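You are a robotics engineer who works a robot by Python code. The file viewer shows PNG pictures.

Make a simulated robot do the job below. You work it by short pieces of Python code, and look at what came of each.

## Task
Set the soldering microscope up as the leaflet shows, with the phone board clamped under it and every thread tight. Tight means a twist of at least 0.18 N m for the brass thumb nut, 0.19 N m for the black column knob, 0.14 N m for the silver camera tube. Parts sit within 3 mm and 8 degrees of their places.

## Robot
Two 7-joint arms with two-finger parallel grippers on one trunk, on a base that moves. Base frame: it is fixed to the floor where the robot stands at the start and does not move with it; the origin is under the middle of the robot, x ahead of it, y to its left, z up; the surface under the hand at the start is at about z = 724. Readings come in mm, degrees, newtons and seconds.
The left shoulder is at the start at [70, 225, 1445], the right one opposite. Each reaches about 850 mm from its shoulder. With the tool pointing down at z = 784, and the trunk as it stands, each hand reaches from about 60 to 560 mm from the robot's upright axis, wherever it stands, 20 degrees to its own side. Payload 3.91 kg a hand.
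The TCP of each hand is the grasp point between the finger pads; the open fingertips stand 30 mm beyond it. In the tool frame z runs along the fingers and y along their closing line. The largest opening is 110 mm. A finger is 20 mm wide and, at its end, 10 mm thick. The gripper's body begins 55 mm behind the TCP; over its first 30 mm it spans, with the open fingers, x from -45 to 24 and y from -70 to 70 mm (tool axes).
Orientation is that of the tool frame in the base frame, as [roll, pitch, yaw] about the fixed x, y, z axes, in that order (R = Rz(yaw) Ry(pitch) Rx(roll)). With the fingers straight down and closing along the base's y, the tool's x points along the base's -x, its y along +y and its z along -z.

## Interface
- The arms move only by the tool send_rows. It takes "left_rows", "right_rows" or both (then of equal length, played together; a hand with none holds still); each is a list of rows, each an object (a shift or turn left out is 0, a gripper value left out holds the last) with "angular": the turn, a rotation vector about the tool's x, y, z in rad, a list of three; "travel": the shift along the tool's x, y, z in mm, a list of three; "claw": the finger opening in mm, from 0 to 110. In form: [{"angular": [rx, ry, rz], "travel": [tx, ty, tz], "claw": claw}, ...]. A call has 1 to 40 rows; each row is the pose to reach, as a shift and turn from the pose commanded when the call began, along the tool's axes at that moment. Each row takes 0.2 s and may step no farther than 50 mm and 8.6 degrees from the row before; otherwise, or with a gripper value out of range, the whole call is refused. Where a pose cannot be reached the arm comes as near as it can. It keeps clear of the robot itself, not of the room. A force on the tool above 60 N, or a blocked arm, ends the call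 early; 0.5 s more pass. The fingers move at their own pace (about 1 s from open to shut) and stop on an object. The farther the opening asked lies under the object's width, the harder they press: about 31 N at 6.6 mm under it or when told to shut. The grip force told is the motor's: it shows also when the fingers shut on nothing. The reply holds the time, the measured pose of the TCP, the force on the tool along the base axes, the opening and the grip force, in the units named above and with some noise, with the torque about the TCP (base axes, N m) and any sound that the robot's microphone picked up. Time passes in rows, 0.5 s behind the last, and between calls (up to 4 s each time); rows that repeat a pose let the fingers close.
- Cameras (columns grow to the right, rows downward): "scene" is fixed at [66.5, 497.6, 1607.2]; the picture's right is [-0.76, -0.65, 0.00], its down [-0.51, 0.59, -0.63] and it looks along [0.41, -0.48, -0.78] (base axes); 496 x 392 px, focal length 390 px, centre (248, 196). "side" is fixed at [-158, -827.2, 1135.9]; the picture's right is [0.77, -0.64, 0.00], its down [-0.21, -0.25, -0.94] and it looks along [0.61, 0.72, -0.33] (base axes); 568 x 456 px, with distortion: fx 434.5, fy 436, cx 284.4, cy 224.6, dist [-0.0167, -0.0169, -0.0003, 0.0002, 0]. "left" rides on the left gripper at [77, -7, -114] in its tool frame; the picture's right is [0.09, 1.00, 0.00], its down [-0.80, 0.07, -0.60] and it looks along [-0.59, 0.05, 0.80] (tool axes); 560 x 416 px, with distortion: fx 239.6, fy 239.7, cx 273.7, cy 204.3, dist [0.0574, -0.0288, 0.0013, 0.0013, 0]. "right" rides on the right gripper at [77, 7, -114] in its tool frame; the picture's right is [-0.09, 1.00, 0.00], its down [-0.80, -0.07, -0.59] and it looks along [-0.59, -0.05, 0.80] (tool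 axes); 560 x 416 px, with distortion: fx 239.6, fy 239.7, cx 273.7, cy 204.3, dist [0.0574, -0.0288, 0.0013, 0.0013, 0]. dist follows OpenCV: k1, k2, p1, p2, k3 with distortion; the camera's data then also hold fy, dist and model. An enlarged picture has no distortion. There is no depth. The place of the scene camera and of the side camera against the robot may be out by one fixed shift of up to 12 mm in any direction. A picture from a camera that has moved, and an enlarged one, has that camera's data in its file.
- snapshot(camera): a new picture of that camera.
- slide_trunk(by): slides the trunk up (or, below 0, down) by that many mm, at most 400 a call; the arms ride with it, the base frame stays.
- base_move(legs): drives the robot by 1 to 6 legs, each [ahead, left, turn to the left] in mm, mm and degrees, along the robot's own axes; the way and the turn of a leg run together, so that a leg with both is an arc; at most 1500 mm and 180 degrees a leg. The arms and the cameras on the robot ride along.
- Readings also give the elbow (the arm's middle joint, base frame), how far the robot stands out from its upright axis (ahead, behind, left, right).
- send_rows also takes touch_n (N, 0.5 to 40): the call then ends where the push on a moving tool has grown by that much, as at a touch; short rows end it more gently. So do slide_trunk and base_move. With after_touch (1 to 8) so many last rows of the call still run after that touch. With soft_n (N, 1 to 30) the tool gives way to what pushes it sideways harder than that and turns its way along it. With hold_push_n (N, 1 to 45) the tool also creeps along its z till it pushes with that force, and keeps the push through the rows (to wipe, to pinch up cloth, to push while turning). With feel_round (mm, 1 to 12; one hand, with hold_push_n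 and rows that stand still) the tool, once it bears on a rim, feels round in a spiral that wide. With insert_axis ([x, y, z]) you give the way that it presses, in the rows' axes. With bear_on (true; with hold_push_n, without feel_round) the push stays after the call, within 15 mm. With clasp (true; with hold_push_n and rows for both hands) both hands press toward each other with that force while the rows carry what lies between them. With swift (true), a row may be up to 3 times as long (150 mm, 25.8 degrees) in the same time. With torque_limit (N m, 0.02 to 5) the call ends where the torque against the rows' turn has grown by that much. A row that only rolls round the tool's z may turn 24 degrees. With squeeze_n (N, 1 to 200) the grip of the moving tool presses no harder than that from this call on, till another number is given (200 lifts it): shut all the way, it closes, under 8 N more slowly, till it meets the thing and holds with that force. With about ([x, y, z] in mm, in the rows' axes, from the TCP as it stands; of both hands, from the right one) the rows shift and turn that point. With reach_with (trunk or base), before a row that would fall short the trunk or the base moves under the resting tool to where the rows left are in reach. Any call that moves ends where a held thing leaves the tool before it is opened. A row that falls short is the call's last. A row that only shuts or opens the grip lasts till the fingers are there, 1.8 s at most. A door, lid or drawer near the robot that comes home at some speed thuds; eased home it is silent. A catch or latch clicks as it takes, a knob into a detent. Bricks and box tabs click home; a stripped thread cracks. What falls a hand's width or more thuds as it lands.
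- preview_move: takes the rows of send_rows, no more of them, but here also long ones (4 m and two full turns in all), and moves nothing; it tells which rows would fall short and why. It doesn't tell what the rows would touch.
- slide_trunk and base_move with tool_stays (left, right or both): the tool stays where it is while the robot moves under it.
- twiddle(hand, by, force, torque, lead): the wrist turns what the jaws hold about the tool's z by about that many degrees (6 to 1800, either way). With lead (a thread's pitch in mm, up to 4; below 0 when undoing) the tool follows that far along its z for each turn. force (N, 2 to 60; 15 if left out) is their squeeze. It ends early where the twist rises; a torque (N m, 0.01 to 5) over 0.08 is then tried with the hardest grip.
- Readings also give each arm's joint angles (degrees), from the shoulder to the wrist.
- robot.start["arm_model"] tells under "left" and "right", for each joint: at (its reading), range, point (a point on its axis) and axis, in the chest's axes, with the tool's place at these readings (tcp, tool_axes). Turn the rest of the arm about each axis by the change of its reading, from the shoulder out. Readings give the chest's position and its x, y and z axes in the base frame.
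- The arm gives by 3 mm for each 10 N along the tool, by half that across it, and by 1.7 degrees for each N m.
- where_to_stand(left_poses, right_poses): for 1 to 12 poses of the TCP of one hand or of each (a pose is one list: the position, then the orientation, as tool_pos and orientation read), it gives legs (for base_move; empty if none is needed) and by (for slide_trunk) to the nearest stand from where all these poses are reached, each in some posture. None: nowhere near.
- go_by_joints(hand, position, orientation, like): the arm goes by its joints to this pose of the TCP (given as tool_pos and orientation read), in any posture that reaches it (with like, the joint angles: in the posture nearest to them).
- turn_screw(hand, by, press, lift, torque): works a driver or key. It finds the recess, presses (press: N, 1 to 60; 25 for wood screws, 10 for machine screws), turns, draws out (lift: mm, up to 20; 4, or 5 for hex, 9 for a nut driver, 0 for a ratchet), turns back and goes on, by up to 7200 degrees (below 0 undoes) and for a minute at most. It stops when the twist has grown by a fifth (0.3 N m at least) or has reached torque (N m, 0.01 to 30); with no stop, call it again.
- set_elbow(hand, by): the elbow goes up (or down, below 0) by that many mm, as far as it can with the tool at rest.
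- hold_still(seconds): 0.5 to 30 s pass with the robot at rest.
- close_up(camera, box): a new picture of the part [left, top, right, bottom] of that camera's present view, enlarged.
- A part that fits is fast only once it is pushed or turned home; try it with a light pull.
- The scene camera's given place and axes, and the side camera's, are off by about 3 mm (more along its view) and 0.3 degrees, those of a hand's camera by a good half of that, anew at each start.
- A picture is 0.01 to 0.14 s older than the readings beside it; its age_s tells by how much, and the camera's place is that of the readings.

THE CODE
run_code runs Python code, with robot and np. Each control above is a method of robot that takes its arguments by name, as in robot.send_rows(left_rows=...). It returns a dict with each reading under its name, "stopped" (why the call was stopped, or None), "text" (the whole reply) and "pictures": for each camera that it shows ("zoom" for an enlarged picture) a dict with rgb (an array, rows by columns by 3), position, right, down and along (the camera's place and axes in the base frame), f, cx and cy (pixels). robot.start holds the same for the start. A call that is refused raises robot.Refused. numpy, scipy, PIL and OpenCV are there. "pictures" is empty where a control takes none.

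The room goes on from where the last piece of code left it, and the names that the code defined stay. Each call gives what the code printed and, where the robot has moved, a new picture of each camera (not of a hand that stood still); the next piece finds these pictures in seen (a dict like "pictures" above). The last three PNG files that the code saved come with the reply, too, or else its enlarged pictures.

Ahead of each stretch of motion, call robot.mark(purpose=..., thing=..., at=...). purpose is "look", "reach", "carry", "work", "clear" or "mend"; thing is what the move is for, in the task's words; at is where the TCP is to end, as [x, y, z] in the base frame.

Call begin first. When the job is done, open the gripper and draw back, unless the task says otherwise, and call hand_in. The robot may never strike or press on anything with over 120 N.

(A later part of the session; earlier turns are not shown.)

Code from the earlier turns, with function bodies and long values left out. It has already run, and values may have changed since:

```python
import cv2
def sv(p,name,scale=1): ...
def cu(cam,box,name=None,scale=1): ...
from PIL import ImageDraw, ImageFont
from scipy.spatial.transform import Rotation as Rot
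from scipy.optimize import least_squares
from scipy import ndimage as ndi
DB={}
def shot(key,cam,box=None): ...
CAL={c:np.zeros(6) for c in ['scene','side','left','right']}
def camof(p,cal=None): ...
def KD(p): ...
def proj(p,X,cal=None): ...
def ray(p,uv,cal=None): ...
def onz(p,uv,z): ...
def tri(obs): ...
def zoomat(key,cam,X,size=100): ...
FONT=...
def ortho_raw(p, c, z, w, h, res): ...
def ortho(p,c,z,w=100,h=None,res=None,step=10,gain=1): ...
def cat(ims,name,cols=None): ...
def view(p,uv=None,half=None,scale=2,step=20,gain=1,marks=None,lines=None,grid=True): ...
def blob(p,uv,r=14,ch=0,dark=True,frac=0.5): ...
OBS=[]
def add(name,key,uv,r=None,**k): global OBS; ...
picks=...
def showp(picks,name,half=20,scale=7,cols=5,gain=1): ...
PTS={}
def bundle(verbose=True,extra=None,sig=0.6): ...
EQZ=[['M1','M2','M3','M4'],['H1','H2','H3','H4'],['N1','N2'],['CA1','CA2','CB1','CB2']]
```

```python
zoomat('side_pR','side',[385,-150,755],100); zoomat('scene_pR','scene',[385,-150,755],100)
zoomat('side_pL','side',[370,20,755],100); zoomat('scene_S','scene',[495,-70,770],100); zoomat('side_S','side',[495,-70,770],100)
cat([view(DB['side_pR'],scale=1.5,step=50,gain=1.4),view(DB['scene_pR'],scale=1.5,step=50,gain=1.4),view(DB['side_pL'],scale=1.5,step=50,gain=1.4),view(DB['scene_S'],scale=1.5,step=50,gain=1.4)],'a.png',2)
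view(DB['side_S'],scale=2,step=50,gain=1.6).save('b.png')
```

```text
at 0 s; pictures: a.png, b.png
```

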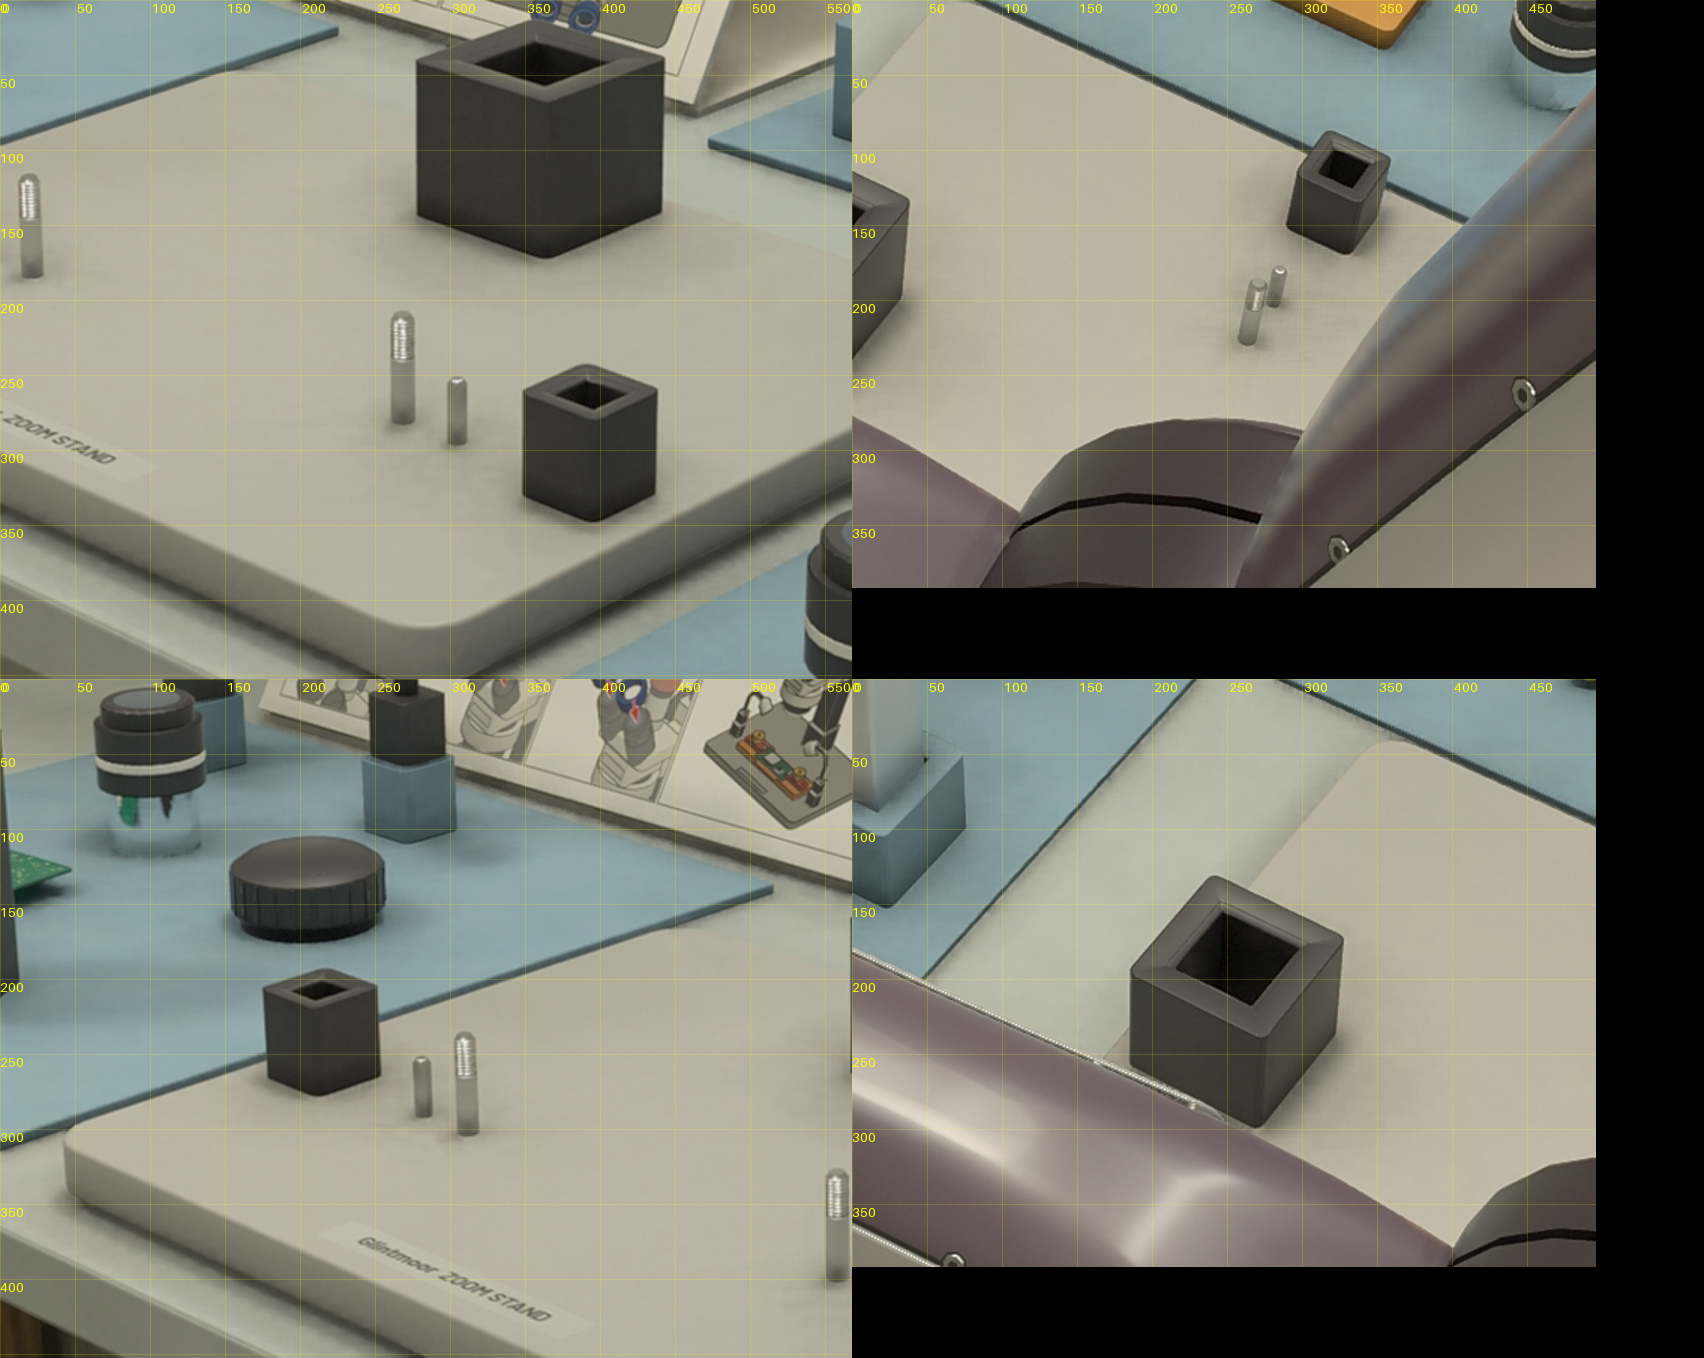

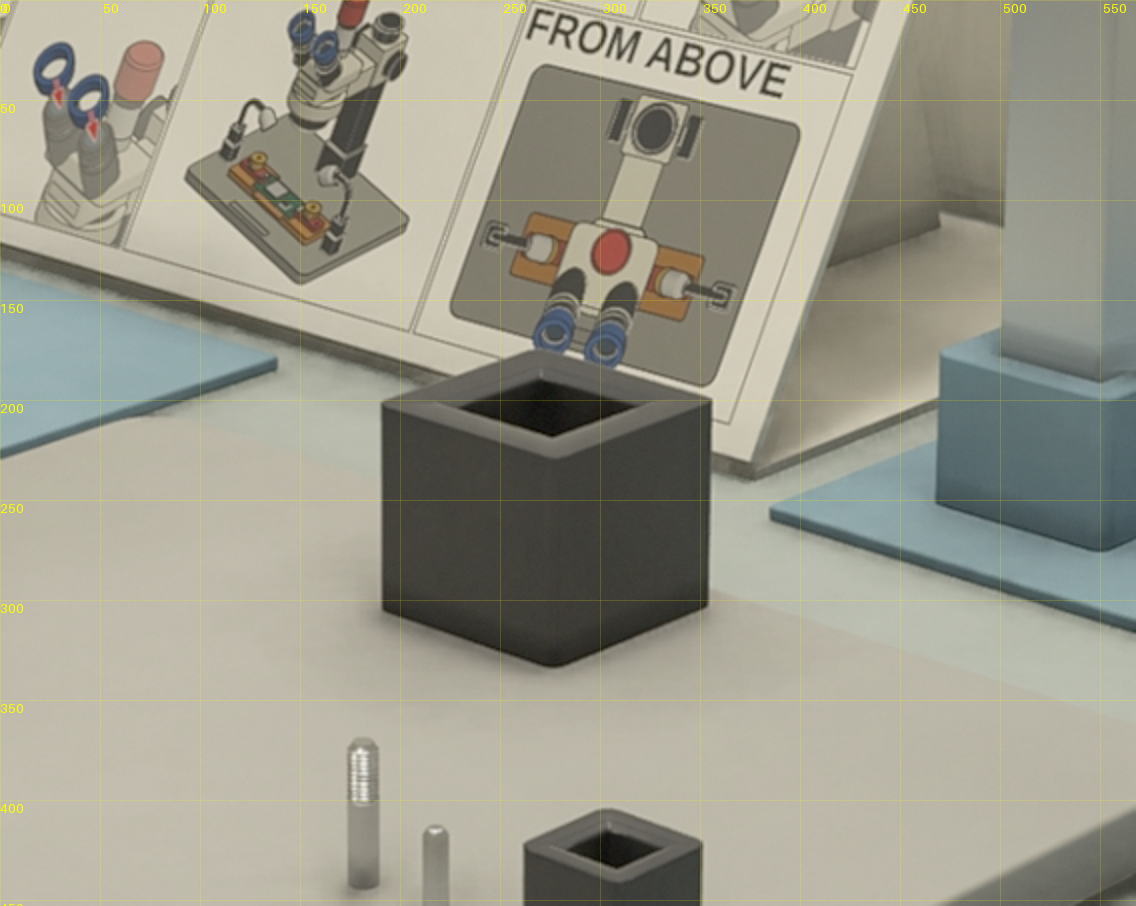

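```python
from scipy.spatial import ConvexHull
def Rz(a): return Rot.from_euler('z',a,degrees=True).as_matrix()
def Ry(a): return Rot.from_euler('y',a,degrees=True).as_matrix()
def Rx(a): return Rot.from_euler('x',a,degrees=True).as_matrix()
def circ(r,z,n=48,c=(0,0)):
    t=np.linspace(0,2*np.pi,n,endpoint=False); return np.c_[c[0]+r*np.cos(t),c[1]+r*np.sin(t),np.full(n,float(z))]
def rrect(a,b,z,r=0.01,c=(0,0),n=4):
    P=[]
    for k,(sx,sy) in enumerate([(1,1),(-1,1),(-1,-1),(1,-1)]):
        for t in np.linspace(k*np.pi/2,(k+1)*np.pi/2,n): P.append([c[0]+sx*(a/2-r)+r*np.cos(t),c[1]+sy*(b/2-r)+r*np.sin(t),z])
    return np.array(P,float)
def xf(P,o,R=None):
    R=np.eye(3) if R is None else (Rz(R) if np.isscalar(R) else R)
    return np.asarray(P)@R.T+np.asarray(o,float)
def contour(p,sh,ds=3.0):
    kind,P=sh[0],sh[1]; uv=proj(p,P)
    if kind=='hull': idx=list(ConvexHull(uv).vertices); idx.append(idx[0])
    elif kind=='loop': idx=list(range(len(P)))+[0]
    else: idx=list(range(len(P)))
    S=[];acc=ds/2
    for i,j in zip(idx[:-1],idx[1:]):
        L=np.linalg.norm(uv[j]-uv[i])
        while acc<L: S.append((i,j,acc/L)); acc+=ds
        acc-=L
    if not S: return None
    S=np.array(S); I=S[:,0].astype(int);J=S[:,1].astype(int);T=S[:,2:3]
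    X=P[I]*(1-T)+P[J]*T; q=proj(p,X); t=uv[J]-uv[I]; t/=np.linalg.norm(t,axis=1)[:,None]
    n=np.c_[t[:,1],-t[:,0]]; H,W=p['rgb'].shape[:2]
    ok=(q[:,0]>3)&(q[:,0]<W-4)&(q[:,1]>3)&(q[:,1]<H-4)
    if len(sh)>2 and sh[2] is not None: ok&=sh[2](X,q,p)
    return I[ok],J[ok],T[ok],q[ok],n[ok]
def edges(p,q,n,R,gmin=2.0):
    if '_g' not in p: p['_g']=ndi.gaussian_filter(255*(np.asarray(p['rgb'])/255.)**0.8,(0.6,0.6,0))
    s=np.arange(-R-1,R+1.01,0.25); t=np.c_[-n[:,1],n[:,0]]; pr=0
    for o in(-1,0,1):
        Q=q[:,None]+s[None,:,None]*n[:,None]+o*t[:,None]
        pr=pr+np.stack([ndi.map_coordinates(p['_g'][...,c],[Q[...,1],Q[...,0]],order=1,mode='nearest') for c in range(3)],-1)/3
    g=np.linalg.norm(pr[:,4:]-pr[:,:-4],axis=-1); s=s[2:-2]; g=ndi.gaussian_filter1d(g,1.5,axis=1)
    k=np.argmax(g*np.exp(-(s/(1.3*R))**2),1); 
    for _ in range(3):
        k=np.clip(k,1,len(s)-2); r=np.arange(len(k)); k=k+(g[r,k+1]>g[r,k])*1-((g[r,k-1]>g[r,k])&~(g[r,k+1]>g[r,k]))*1
    k=np.clip(k,1,len(s)-2); a,b,c=g[r,k-1],g[r,k],g[r,k+1]
    ok=(b>=a)&(b>=c)&(b>gmin)
    return s[k]+0.25*np.clip(0.5*(a-c)/np.minimum(a-2*b+c,-1e-6),-1,1),ok
class NS(dict):
    __getattr__=dict.__getitem__
def fit(model,x0,keys,free,Rs=(7,4,2.5,2),prior=None,quiet=False,gmin=2.0):
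    x=NS(x0); free=free.split(); prior=prior or {}
    for R in Rs:
        M=[]
        for k in keys:
            p=DB[k]
            for si,sh in enumerate(model(x,k)):
                c=contour(p,sh)
                if c is None or len(c[0])==0: continue
                I,J,T,q,n=c; d,ok=edges(p,q,n,R,gmin)
                if ok.any(): M.append((k,si,I[ok],J[ok],T[ok],(q+d[:,None]*n)[ok],n[ok]))
        def res(v):
            y=NS(x);y.update(zip(free,v)); S={k:model(y,k) for k in keys}; r=[]
            for k,si,I,J,T,e,n in M:
                P=S[k][si][1]; r.append(((proj(DB[k],P[I]*(1-T)+P[J]*T)-e)*n).sum(1))
            r.append([(y[f]-x0[f])/prior.get(f,30.) for f in free])
            return np.concatenate(r)
        s=least_squares(res,[x[f] for f in free],loss='cauchy',f_scale=max(R/4,.5),x_scale=1.0,diff_step=None)
        x.update(zip(free,map(float,s.x)))
    sd=np.sqrt(np.diag(np.linalg.pinv(s.jac.T@s.jac)))*.7
    if not quiet: print(' '.join('%s=%.2f(%.2f)'%(f,x[f],e) for f,e in zip(free,sd)),'| n',len(s.fun),'med %.2f'%np.median(abs(s.fun)))
    x['_M']=M
    return x
def overlay(model,x,k,size=520,gain=1.4,pad=15):
    p=DB[k];L=[];A=[]
    for sh in model(NS(x),k):
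        uv=proj(p,sh[1])
        if sh[0]=='hull': h=ConvexHull(uv).vertices; uv=uv[np.r_[h,h[0]]]
        elif sh[0]=='loop': uv=np.r_[uv,uv[:1]]
        L.append(uv);A.append(uv)
    A=np.concatenate(A);H,W=p['rgb'].shape[:2];lo=np.maximum(A.min(0),0);hi=np.minimum(A.max(0),[W,H]);half=int(max(hi-lo)/2+pad)
    return view(p,(lo+hi)/2,half,size/(2*half),50,gain,lines=L,grid=False)
def showfit(model,x,keys,name,size=520,cols=3,**k): cat([overlay(model,x,q,size,**k) for q in keys],name,min(cols,len(keys)))
print(tri([(DB['side_pR'],(268,208)),(DB['scene_pR'],(271,189))]),tri([(DB['side_pR'],(268,280)),(DB['scene_pR'],(264,226))]))
print(tri([(DB['side_pR'],(305,251)),(DB['scene_pR'],(285,179))]),tri([(DB['side_pR'],(305,294)),(DB['scene_pR'],(281,202))]))
print(tri([(DB['side_pR'],(393,260)),(DB['scene_pR'],(327,109))]),tri([(DB['side_S'],(274,201)),(DB['scene_S'],(256,183))]))
for uv in [(311,302),(282,290),(215,268)]: print(onz(DB['side_pL'],uv,737))
```

```text
(array([ 374.59, -152.82,  765.48]), [0.38, 0.38]) (array([ 374.29, -153.27,  737.43]), [0.12, 0.12])
(array([ 377.13, -170.97,  754.12]), [0.18, 0.18]) (array([ 376.82, -171.12,  737.28]), [0.33, 0.33])
(array([ 382.71, -212.78,  763.66]), [0.33, 0.33]) (array([490.72, -69.73, 782.1 ]), [0.12, 0.12])
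[357.59 -16.62 737.  ]
[355.69   1.56 737.  ]
[347.7   39.66 737.  ]
at 0 s; pictures: none, as the robot has not moved
```

```python
def m_base(x,k):
    o=[x.x,x.y,0];S=[]
    T=lambda P:xf(P,o,x.yaw)
    for s in (1,-1):
        if k.startswith('scene') and s==1 and not x.get('all'): continue
        S.append(('hull',T(np.r_[circ(x.r1,x.z,24,(0,s*x.a1)),circ(x.r1,x.t1-1.5,24,(0,s*x.a1)),circ(x.r1-1.2,x.t1,24,(0,s*x.a1))])))
        S.append(('hull',T(np.r_[circ(x.r2,x.z,24,(0,s*x.a2)),circ(x.r2,x.t2-1,24,(0,s*x.a2)),circ(x.r2-1,x.t2,24,(0,s*x.a2))])))
        S.append(('hull',T(np.r_[rrect(x.w,x.w,x.z,2,(x.dl,s*x.al)),rrect(x.w,x.w,x.tl,2,(x.dl,s*x.al))])))
    S.append(('hull',T(np.r_[rrect(x.W,x.W,x.z,3,(x.ds,x.es)),rrect(x.W,x.W,x.ts,3,(x.ds,x.es))])))
    return S
b0=dict(x=366.2,y=-85.2,yaw=7,z=737.3,a1=68.3,a2=86.3,r1=3,r2=2.5,t1=765.3,t2=754.3,w=25,dl=0,al=128.5,tl=763.6,W=47,ds=125.5,es=0,ts=782)
BK=['side_pR','scene_pR','side_pL','scene_S','side_S']
B=fit(m_base,b0,BK,'x y yaw z a1 a2 r1 r2 t1 t2 w dl al tl W ds es ts')
showfit(m_base,B,BK,'a.png',560)
```

```text
x=365.99(0.04) y=-85.31(0.06) yaw=7.30(0.02) z=737.34(0.03) a1=68.26(0.04) a2=86.33(0.06) r1=2.92(0.02) r2=2.37(0.03) t1=763.11(0.13) t2=752.11(0.14) w=23.29(0.04) dl=0.02(0.04) al=128.51(0.06) tl=763.50(0.04) W=49.89(0.04) ds=125.31(0.06) es=-0.13(0.05) ts=782.36(0.04) | n 1308 med 0.13
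at 0 s; pictures: a.png
```

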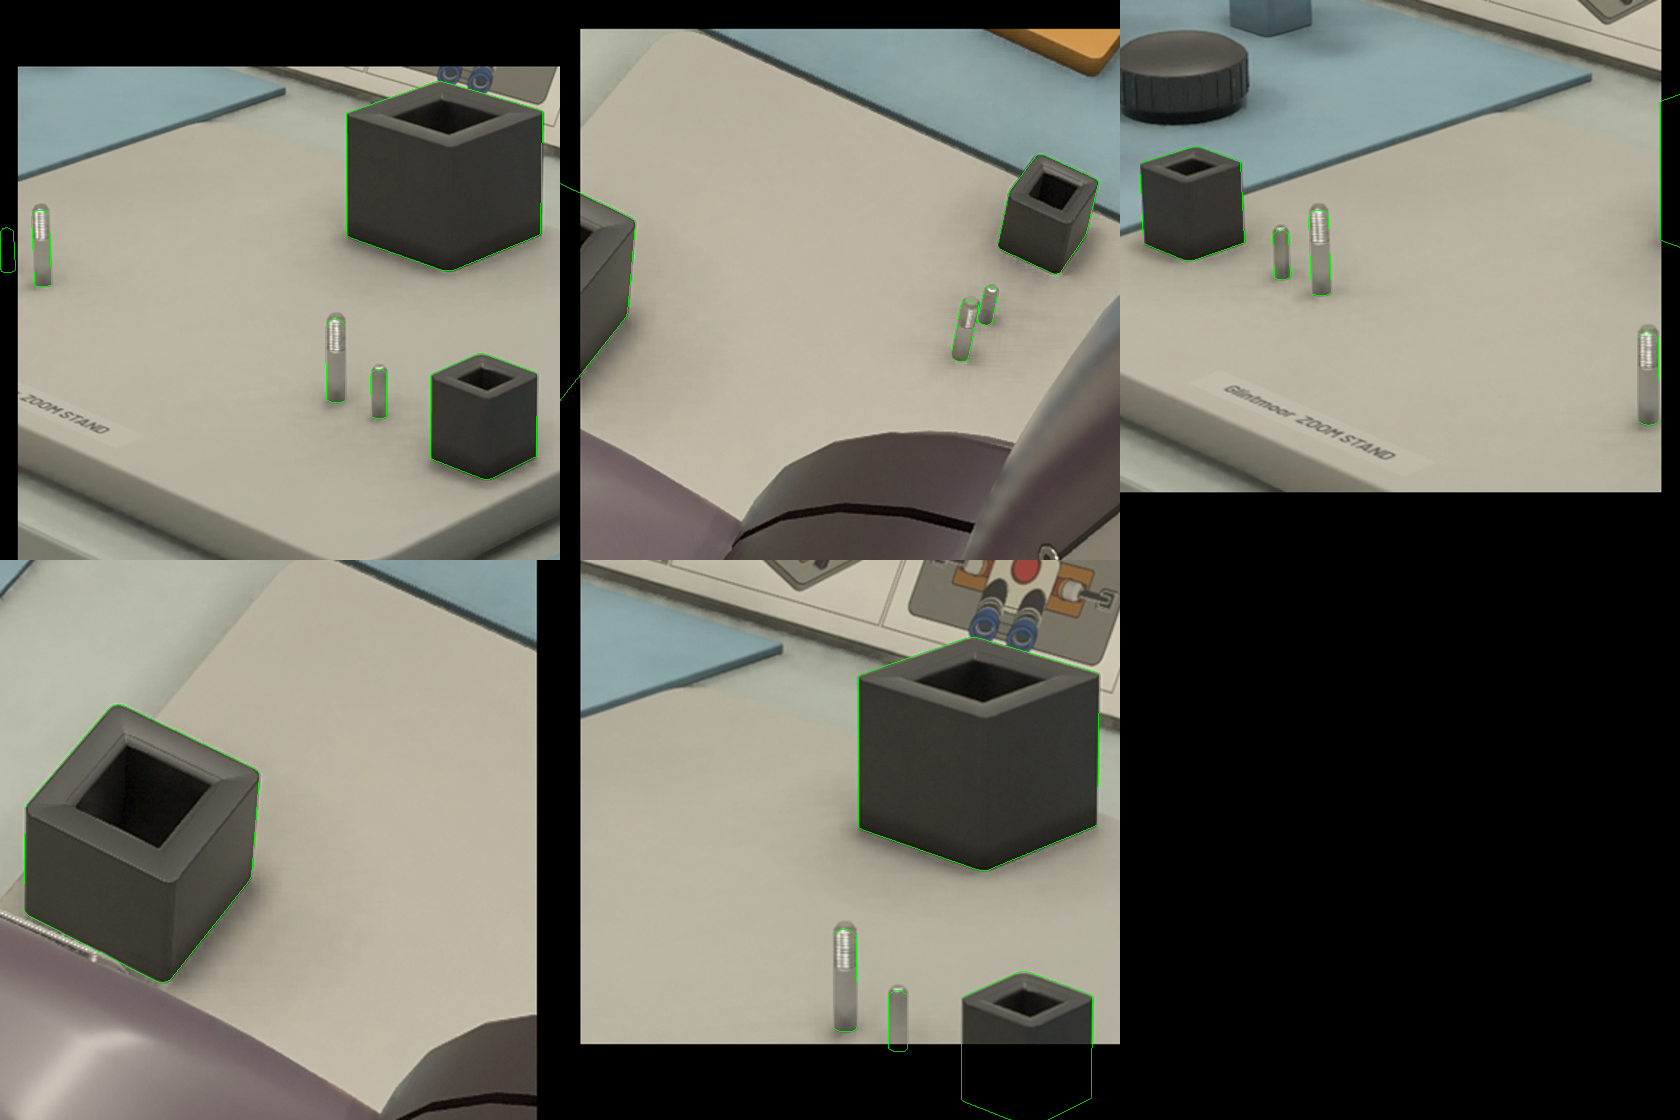

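```python
ST=dict(robot.start)
def pose(h,r=None):
    r=r or ST
    return np.array(r[h+'_tool_pos'],float),Rot.from_euler('xyz',r[h+'_orientation'],degrees=True).as_matrix()
ims=[]
for key,cam,h,pt,sz in [('side_fR','side','right',[0,0,0],170),('side_fL','side','left',[0,0,0],170),('scene_fL','scene','left',[0,0,0],170),('scene_fR','scene','right',[0,0,0],170),
  ('right_f1','right','right',[0,58,15],60),('right_f2','right','right',[0,-58,15],60),('left_f1','left','left',[0,58,15],60),('left_f2','left','left',[0,-58,15],60)]:
    P,R=pose(h); p=zoomat(key,cam,P+R@pt,sz); L=[]
    for s in(1,-1):
        L.append(proj(p,xf([[10,s*55,-20],[10,s*55,30],[-10,s*55,30],[-10,s*55,-20]],P,R)));L.append(proj(p,xf([[10,s*55,30],[10,s*65,30],[-10,s*65,30],[-10,s*55,30]],P,R)))
    ims.append(view(p,scale=1.4,step=50,gain=1.7,lines=L))
cat(ims[:4],'a.png',2);cat(ims[4:],'b.png',2)
```

```text
at 0 s; pictures: a.png, b.png
```

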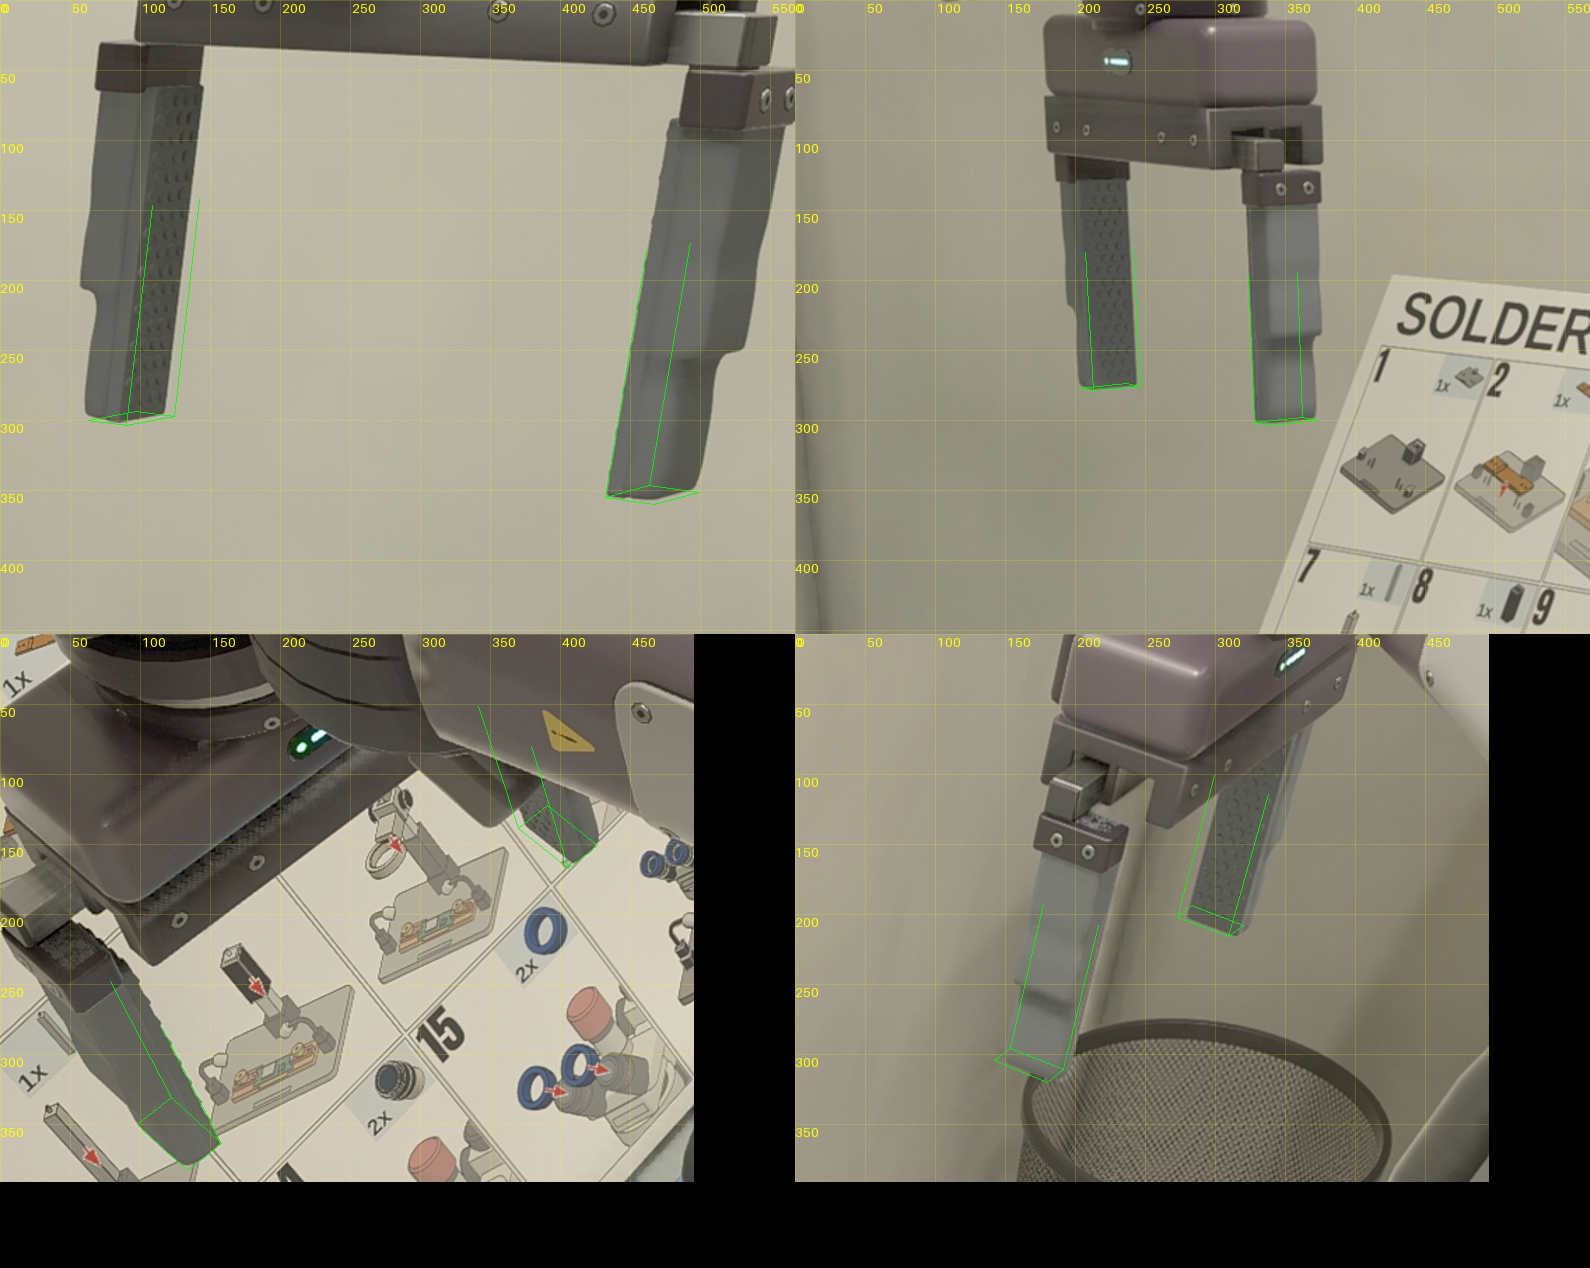

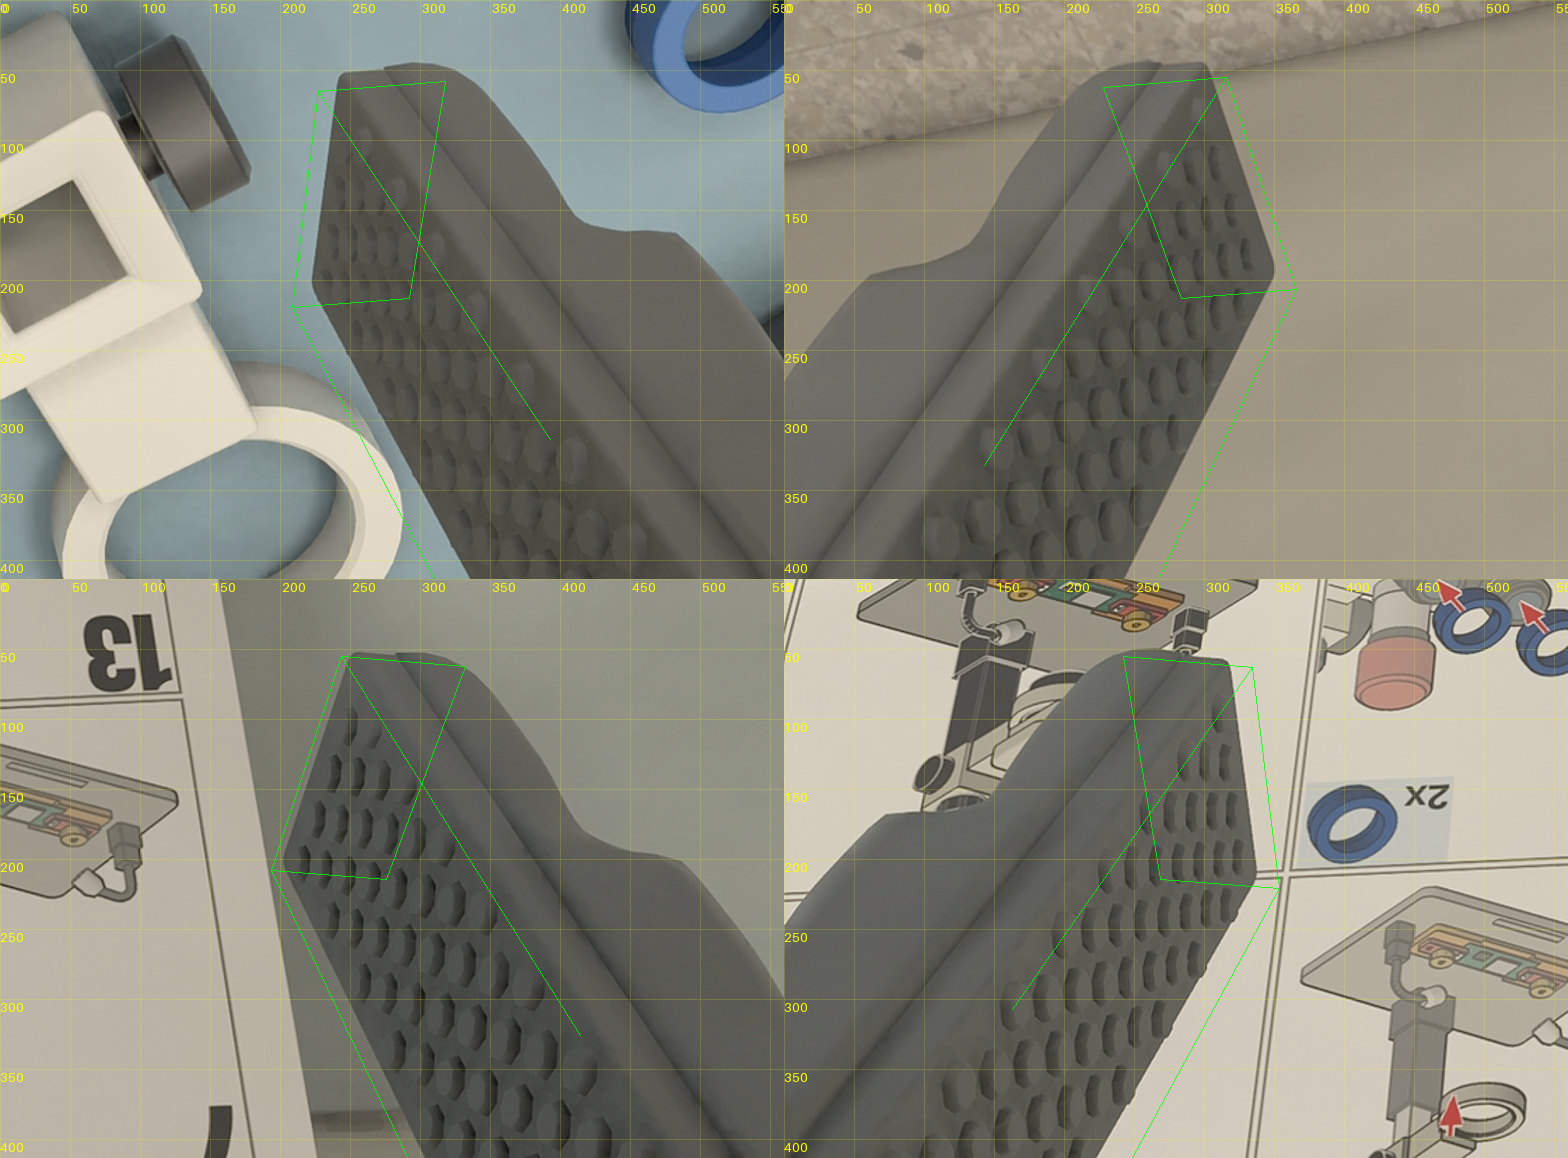

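```python
for h in('left','right'):
    P,R=pose(h)
    for p in [robot.start['pictures'][h],DB[h+'0'],DB[h+'_f1'],DB[h+'_f2']]:
        print(h,R.T@(p['position']-P),np.round(R.T@p['along'],4).tolist(),np.round(R.T@p['right'],4).tolist())
print(robot.start['left_tool_pos'],robot.start['left_orientation'],[m for m in dir(robot) if not m.startswith('_')])
ims=[]
shot('right_s1','right',[90,215,200,300]);shot('right_s2','right',[335,205,445,290]);shot('left_s1','left',[100,200,210,280]);shot('left_s2','left',[345,215,455,295])
P,R=pose('right');zoomat('side_sR','side',P+R@[24,0,-65],150)
cat([view(DB[k],scale=1,step=50,gain=1.7) for k in['right_s1','right_s2','side_sR','left_s1','left_s2']],'a.png',3)
```

```text
left [  76.1    -6.8  -113.18] [-0.5922, 0.0519, 0.8041] [0.0883, 0.9961, 0.0006]
left [  76.1    -6.8  -113.18] [-0.5922, 0.0519, 0.8041] [0.0883, 0.9961, 0.0006]
left [  76.1    -6.8  -113.18] [-0.5922, 0.0519, 0.8041] [0.0883, 0.9961, 0.0006]
left [  76.1    -6.8  -113.18] [-0.5922, 0.0519, 0.8041] [0.0883, 0.9961, 0.0006]
right [  78.2    7.9 -116.3] [-0.5916, -0.0534, 0.8045] [-0.0892, 0.996, 0.0006]
right [  78.2    7.9 -116.3] [-0.5916, -0.0534, 0.8045] [-0.0892, 0.996, 0.0006]
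right [  78.2    7.9 -116.3] [-0.5916, -0.0534, 0.8045] [-0.0892, 0.996, 0.0006]
right [  78.2    7.9 -116.3] [-0.5916, -0.0534, 0.8045] [-0.0892, 0.996, 0.0006]
[527.9, 312.3, 988.7] [179.9, -0.1, -180.0] ['Refused', 'start']
at 0 s; pictures: a.png
```

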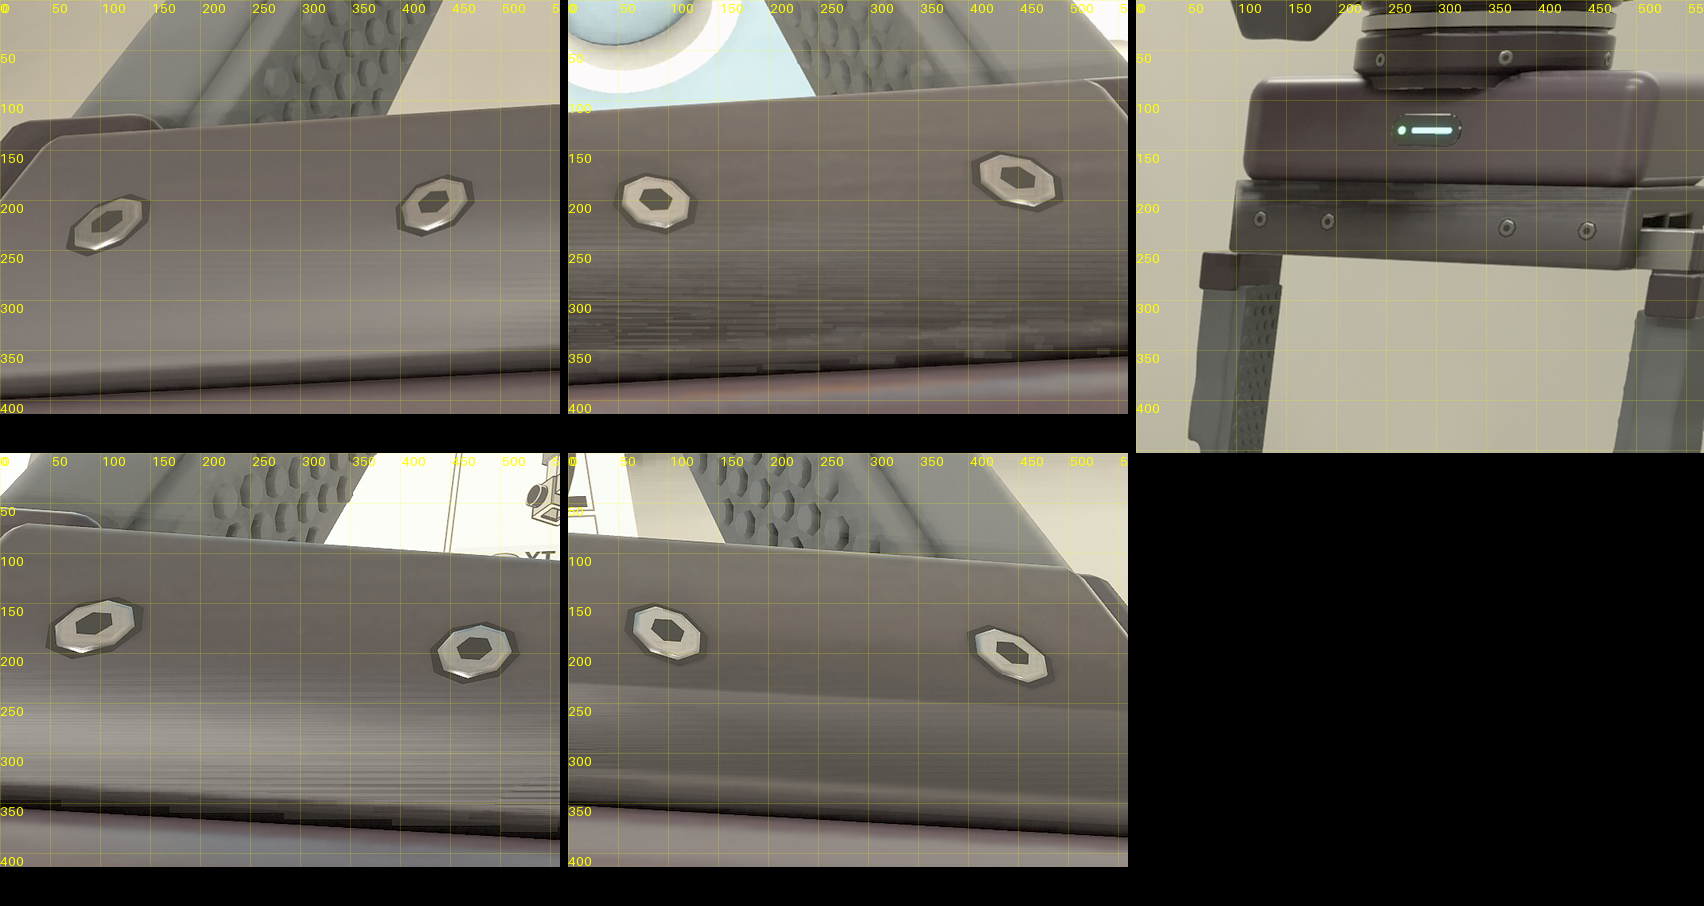

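```python
TOBS=[] # (toolpoint name, hand, key, uv, sigma)
for k in ['right_s1','right_s2','left_s1','left_s2','side_sR','side_fR','side_fL','scene_fL','scene_fR','right_f1','right_f2','left_f1','left_f2']: DB[k]['st']=ST
def tadd(n,h,k,uv,r=None,s=0.7,**kw):
    q=blob(DB[k],uv,r,**kw) if r else np.array(uv,float); TOBS.append((n,h,k,q,s)); return q
for n,k,uv in [('So-','right_s1',(107,221)),('Si-','right_s1',(433,201)),('Si+','right_s2',(87,200)),('So+','right_s2',(449,178)),('So-','left_s1',(94,170)),('Si-','left_s1',(474,196)),('Si+','left_s2',(99,177)),('So+','left_s2',(444,200))]:
    print(tadd(n,k.split('_')[0],k,uv,20,1.0,frac=.35)-uv,end=' ')
for n,k,uv in [('Pn+','right_f1',(242.5,52)),('Pf+','right_f1',(221.5,203)),('Pn-','right_f2',(302,44)),('Pf-','right_f2',(351,193)),('Pn+','left_f1',(250,52)),('Pf+','left_f1',(200,203)),('Pn-','left_f2',(317.5,57)),('Pf-','left_f2',(338,211))]:
    tadd(n,k.split('_')[0],k,uv,None,2.0)
picks=[('So+','side_sR',(124,218)),('Si+','side_sR',(191,221)),('Si-','side_sR',(371,228)),('So-','side_sR',(451,230)),
('So+','side_fL',(186,91)),('Si+','side_fL',(208,93)),('Si-','side_fL',(261,97)),('So-','side_fL',(284,100)),('So+','scene_fL',(128,204)),('Si+','scene_fL',(183,162)),
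('So+','scene_fR',(285,111)),('Si+','scene_fR',(309,93)),('Si-','scene_fR',(365,51)),('So-','scene_fR',(388,35))]
showp(picks,'a.png',12,11,gain=1.8)
```

```text
[-0.56 -0.01] [0.15 0.31] [ 0.41 -1.09] [ 0.48 -0.86] [-0.51  0.03] [-0.14 -0.98] [ 0.28 -0.21] [ 0.04 -0.5 ]
at 0 s; pictures: a.png
```

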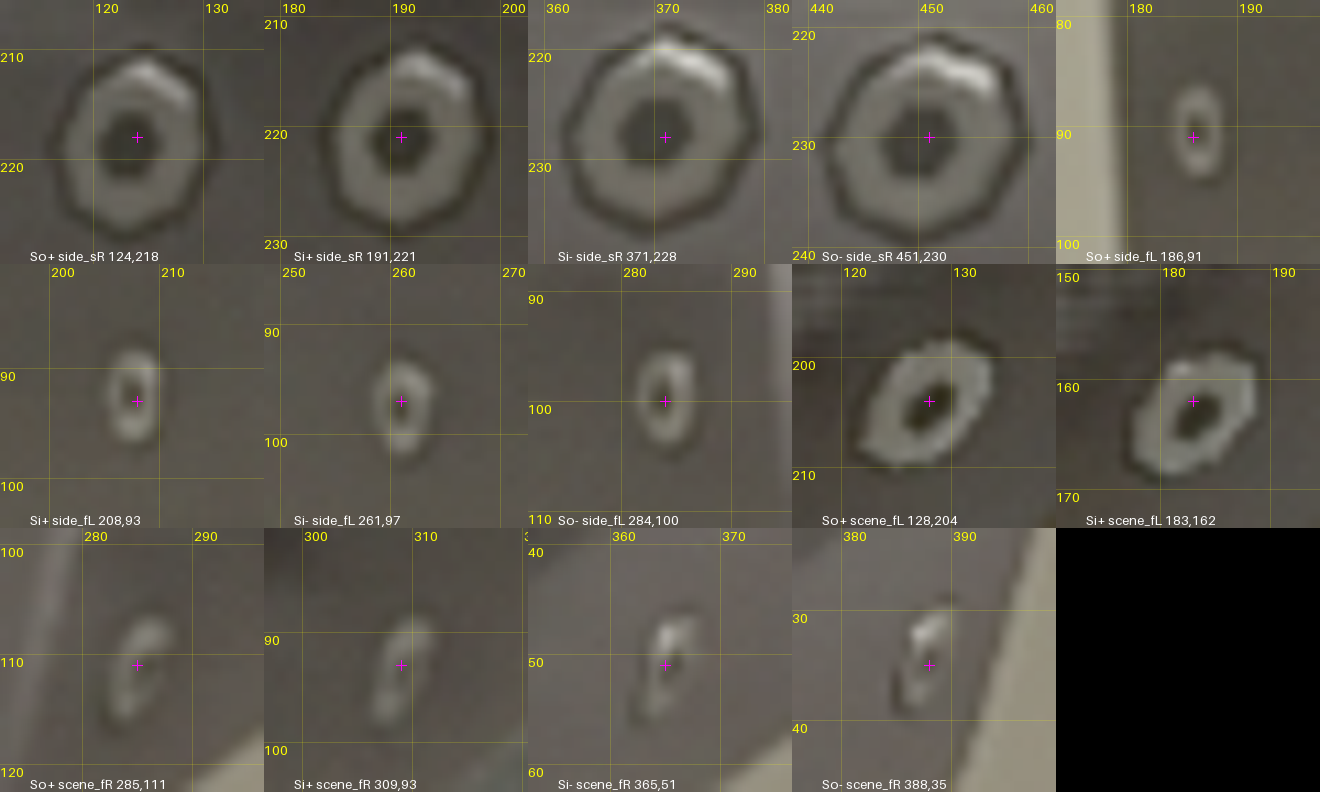

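```python
for n,k,uv in [('So+','side_sR',(123.3,218.7)),('Si+','side_sR',(190.8,221.4)),('Si-','side_sR',(370.1,227.7)),('So-','side_sR',(450.1,230.4)),
('So+','side_fL',(186.2,90.6)),('Si+','side_fL',(207.4,92.5)),('Si-','side_fL',(261,97.4)),('So-','side_fL',(283.8,99.6)),('So+','scene_fL',(128,204.5)),('Si+','scene_fL',(183.2,163.2)),
('So+','scene_fR',(285.3,111.3)),('Si+','scene_fR',(309.3,93.4)),('Si-','scene_fR',(365.4,51)),('So-','scene_fR',(387.6,34.6))]:
    tadd(n,'right' if k[-1]=='R' else 'left',k,uv,None,0.7)
TP=np.array([24,28,50,-66,9,56.5,30.])
def toolpt(n,t):
    s=1 if n[2]=='+' else -1
    return {'So':[t[0],s*t[2],t[3]],'Si':[t[0],s*t[1],t[3]],'Pn':[t[4],s*t[5],t[6]],'Pf':[-t[4],s*t[5],t[6]]}[n[:2]]
DIST=[]
def bundle(verbose=True,sig=0.5):
    global TP
    names=sorted({o[0] for o in OBS}); names=[n for n in names if sum(o[0]==n for o in OBS)>1]
    cams=['scene','side','left','right']
    X0=np.array([tri([(DB[k],uv) for m,k,uv in OBS if m==n])[0] for n in names])
    Rf={c:camof(DB[c+'0'],{c:np.zeros(6)})[1] for c in cams}
    # one small pose error per hand and moment
    mom=sorted({(h,DB[k].get('st',ST0)['time']) for n,h,k,q,s in TOBS if DB[k]['cam'] in('scene','side')}|{(DB[k]['cam'],DB[k].get('st',ST0)['time']) for n,k,uv in OBS if DB[k]['cam'] in('left','right')})
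    nm=len(mom)
    def unpack(x):
        cal={c:np.r_[x[6*i:6*i+3],x[6*i+3:6*i+6]/1000] for i,c in enumerate(cams)}
        return cal,x[24:27],x[27:34],x[34:34+6*nm].reshape(-1,6),x[34+6*nm:].reshape(-1,3)
    oo=[(names.index(n),DB[k],uv) for n,k,uv in OBS if n in names]
    def res(x):
        cal,sh,tp,E,X=unpack(x); r=[]
        for i,p,uv in oo:
            Y=X[i]
            if p['cam'] in('left','right'):
                st=p.get('st',ST0); e=E[mom.index((p['cam'],st['time']))]; P=np.array(st[p['cam']+'_tool_pos']); Y=Y-e[:3]-np.cross(e[3:]/1000,Y-P)
            r+=list((proj(p,Y,cal)-uv)/(sig if p['cam'] in('scene','side') else sig*1.5))
        for n,h,k,q,s in TOBS:
            p=DB[k];P,R=pose(h,p['st']);Y=P+R@toolpt(n,tp)
            if p['cam']!=h: e=E[mom.index((h,p['st']['time']))]; Y=Y+e[:3]+np.cross(e[3:]/1000,Y-P)
            r+=list((proj(p,Y,cal)-q)/s)
        for c in cams:
            if c in('scene','side'):
                r+=list((cal[c][:3]-Rf[c].T@sh)/np.array([2,2,4.])); r+=list(cal[c][3:]/np.radians(.2))
            else:
                r+=list(cal[c][:3]/np.array([1.1,1.1,2.])); r+=list(cal[c][3:]/np.radians(.12))
        r+=list(sh/7)+[(tp[6]-30)/.4]+list((E/np.array([.25,.25,.25,.8,.8,.8])).ravel())
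        P=dict(zip(names,X))
        for grp in EQZ:
            g=[P[n][2] for n in grp if n in P]; r+=list((np.array(g)-np.mean(g))/0.15)
        for a,b,d,s in DIST: r.append((np.linalg.norm(P[a]-P[b])-d)/s)
        return np.array(r)
    x0=np.r_[np.concatenate([np.r_[CAL[c][:3],CAL[c][3:]*1000] for c in cams]),0,0,0,TP,np.zeros(6*nm),X0.ravel()]
    s=least_squares(res,x0,loss='soft_l1',f_scale=2)
    cal,sh,TP,E,X=unpack(s.x); CAL.update(cal); PTS.update(zip(names,X))
    sd=np.sqrt(np.diag(np.linalg.inv(s.jac.T@s.jac)))[34+6*nm:].reshape(-1,3)
    for c in cams: print(c,Rf[c]@cal[c][:3] if c in('scene','side') else cal[c][:3],np.degrees(cal[c][3:]))
    print('shift',sh,'cost',s.cost,len(s.fun)-len(s.x),'TP',TP)
    for m,e in zip(mom,E): print(m,e)
    if verbose:
        for i,n in enumerate(names): print(n,X[i],sd[i],[round(float(np.linalg.norm(proj(DB[k],X[i])-uv)),1) for m,k,uv in OBS if m==n])
        print([(n,k,round(float(np.linalg.norm(proj(DB[k],xf(toolpt(n,TP),*pose(h,DB[k]['st'])))-q)),1)) for n,h,k,q,s in TOBS])
ST0=ST
bundle()
print(np.linalg.norm(PTS['H1']-PTS['H4']),np.linalg.norm(PTS['H2']-PTS['H3']))
for h in('left','right'):
    P,R=pose(h);C,Rc=camof(DB[h+'0']);print(R.T@(C-P))
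```

```text
scene [-4.21 -0.58 -6.66] [-0.04  0.06 -0.05]
side [-6.89 -4.25 -4.22] [ 0.09 -0.09 -0.09]
left [ 0.37  2.23 -2.  ] [-0.01 -0.03 -0.15]
right [0.22 0.06 2.46] [-0.02  0.17 -0.11]
shift [-4.5  -1.06 -5.53] cost 15.593516434260525 115 TP [ 24.15  25.26  46.02 -65.55   9.76  56.4   30.1 ]
('left', 0.0) [ 0.13 -0.02  0.02 -0.19 -0.2   0.32]
('right', 0.0) [-0.12  0.03 -0.01  0.55  0.23  0.69]
A13 [569.83 371.76 752.7 ] [0.77 0.39 1.33] [0.0, 0.2, 0.9]
CA1 [ 535.57 -433.27  730.25] [0.77 0.32 1.29] [0.2, 0.1, 1.3]
CA2 [ 539.2  -450.95  730.25] [0.78 0.32 1.3 ] [0.2, 0.1, 1.2]
CB1 [ 386.82 -505.67  730.28] [0.74 0.33 1.29] [0.0, 0.1, 1.3]
CB2 [ 382.   -523.05  730.27] [0.74 0.33 1.29] [0.1, 0.1, 1.3]
H1 [ 447.19 -308.64  733.39] [0.74 0.29 1.28] [0.1, 0.1, 1.9]
H2 [ 449.18 -326.58  733.37] [0.74 0.29 1.28] [0.1, 0.1, 1.8]
H3 [ 464.27 -462.15  733.35] [0.75 0.32 1.29] [0.1, 0.0, 1.2]
H4 [ 466.28 -480.09  733.34] [0.75 0.32 1.29] [0.1, 0.0, 1.2]
L1 [553.07 402.8  731.4 ] [0.77 0.42 1.34] [0.3, 0.2, 0.5]
L2 [610.51   3.9  731.14] [0.8  0.4  1.31] [0.0, 0.8]
M1 [537.69 411.23 722.93] [0.76 0.43 1.3 ] [0.3, 1.0]
M2 [574.7  127.84 722.81] [0.76 0.33 1.3 ] [0.3, 0.5, 1.3]
M3 [594.89 -26.17 722.92] [0.79 0.41 1.3 ] [0.2, 0.8, 3.2]
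M4 [ 619.92 -219.64  722.96] [0.79 0.33 1.3 ] [2.5, 0.7, 1.0]
N1 [ 512.83 -300.1   738.17] [0.75 0.3  1.28] [0.0, 0.1, 1.7]
N2 [ 523.96 -361.08  738.15] [0.75 0.3  1.29] [0.1, 0.1, 1.4]
[('So-', 'right_s1', 0.2), ('Si-', 'right_s1', 0.1), ('Si+', 'right_s2', 0.3), ('So+', 'right_s2', 0.2), ('So-', 'left_s1', 0.1), ('Si-', 'left_s1', 0.1), ('Si+', 'left_s2', 0.3), ('So+', 'left_s2', 0.2), ('Pn+', 'right_f1', 1.3), ('Pf+', 'right_f1', 1.7), ('Pn-', 'right_f2', 0.7), ('Pf-', 'right_f2', 0.4), ('Pn+', 'left_f1', 0.6), ('Pf+', 'left_f1', 1.9), ('Pn-', 'left_f2', 0.3), ('Pf-', 'left_f2', 0.7), ('So+', 'side_sR', 0.4), ('Si+', 'side_sR', 0.4), ('Si-', 'side_sR', 0.2), ('So-', 'side_sR', 0.2), ('So+', 'side_fL', 0.2), ('Si+', 'side_fL', 0.1), ('Si-', 'side_fL', 0.4), ('So-', 'side_fL', 0.4), ('So+', 'scene_fL', 0.3), ('Si+', 'scene_fL', 0.5), ('So+', 'scene_fR', 0.6), ('Si+', 'scene_fR', 0.6), ('Si-', 'scene_fR', 0.2), ('So-', 'scene_fR', 0.5)]
172.50545714756723 136.39994284083505
[  75.53   -6.38 -116.12]
[  76.67    7.98 -114.36]
at 0 s; pictures: none, as the robot has not moved
```

```python
DIST=[('H1','H4',172,.15),('H2','H3',136,.15)]
bundle(False); print(PTS['M2'],PTS['H1'],PTS['H4'])
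B=fit(m_base,B,BK,'x y yaw z a1 a2 r1 r2 w dl al tl W ds es ts')
for c in['scene','side']:
    zoomat(c+'_col',c,[655,-65,835],330); zoomat(c+'_colT',c,[655,-65,920],100); zoomat(c+'_colB',c,[655,-65,750],100)
    zoomat(c+'_head',c,[700,-205,800],200); zoomat(c+'_arm',c,[670,-400,750],200); zoomat(c+'_tube',c,[770,-60,745],100)
cat([view(DB[c+k],scale=1.5,step=50,gain=1.4) for k in['_head','_arm'] for c in['scene','side']],'a.png',2)
cat([view(DB[c+k],scale=1.5,step=50,gain=1.4) for k in['_col','_tube'] for c in['scene','side']],'b.png',2)
```

```text
scene [-4.08 -0.73 -6.92] [-0.02  0.07 -0.05]
side [-6.32 -3.9  -4.09] [ 0.09 -0.11 -0.09]
left [ 0.4   2.26 -2.14] [-0.01 -0.05 -0.15]
right [0.18 0.08 2.33] [-0.02  0.19 -0.11]
shift [-4.32 -1.04 -5.44] cost 18.390374673864255 117 TP [ 24.27  25.23  45.97 -65.72   9.77  56.45  30.11]
('left', 0.0) [ 0.13 -0.17  0.04 -0.25 -0.16  0.38]
('right', 0.0) [-0.12  0.17 -0.03  0.54  0.2   0.66]
[574.52 127.71 723.25] [ 447.06 -308.7   733.89] [ 466.18 -479.81  733.82]
x=367.14(0.04) y=-85.39(0.06) yaw=7.38(0.02) z=738.03(0.03) a1=68.24(0.04) a2=86.31(0.06) r1=2.92(0.02) r2=2.38(0.03) w=23.28(0.04) dl=0.01(0.04) al=128.47(0.06) tl=764.15(0.04) W=49.84(0.04) ds=125.19(0.05) es=-0.04(0.05) ts=783.01(0.04) | n 1290 med 0.12
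at 0 s; pictures: a.png, b.png
```

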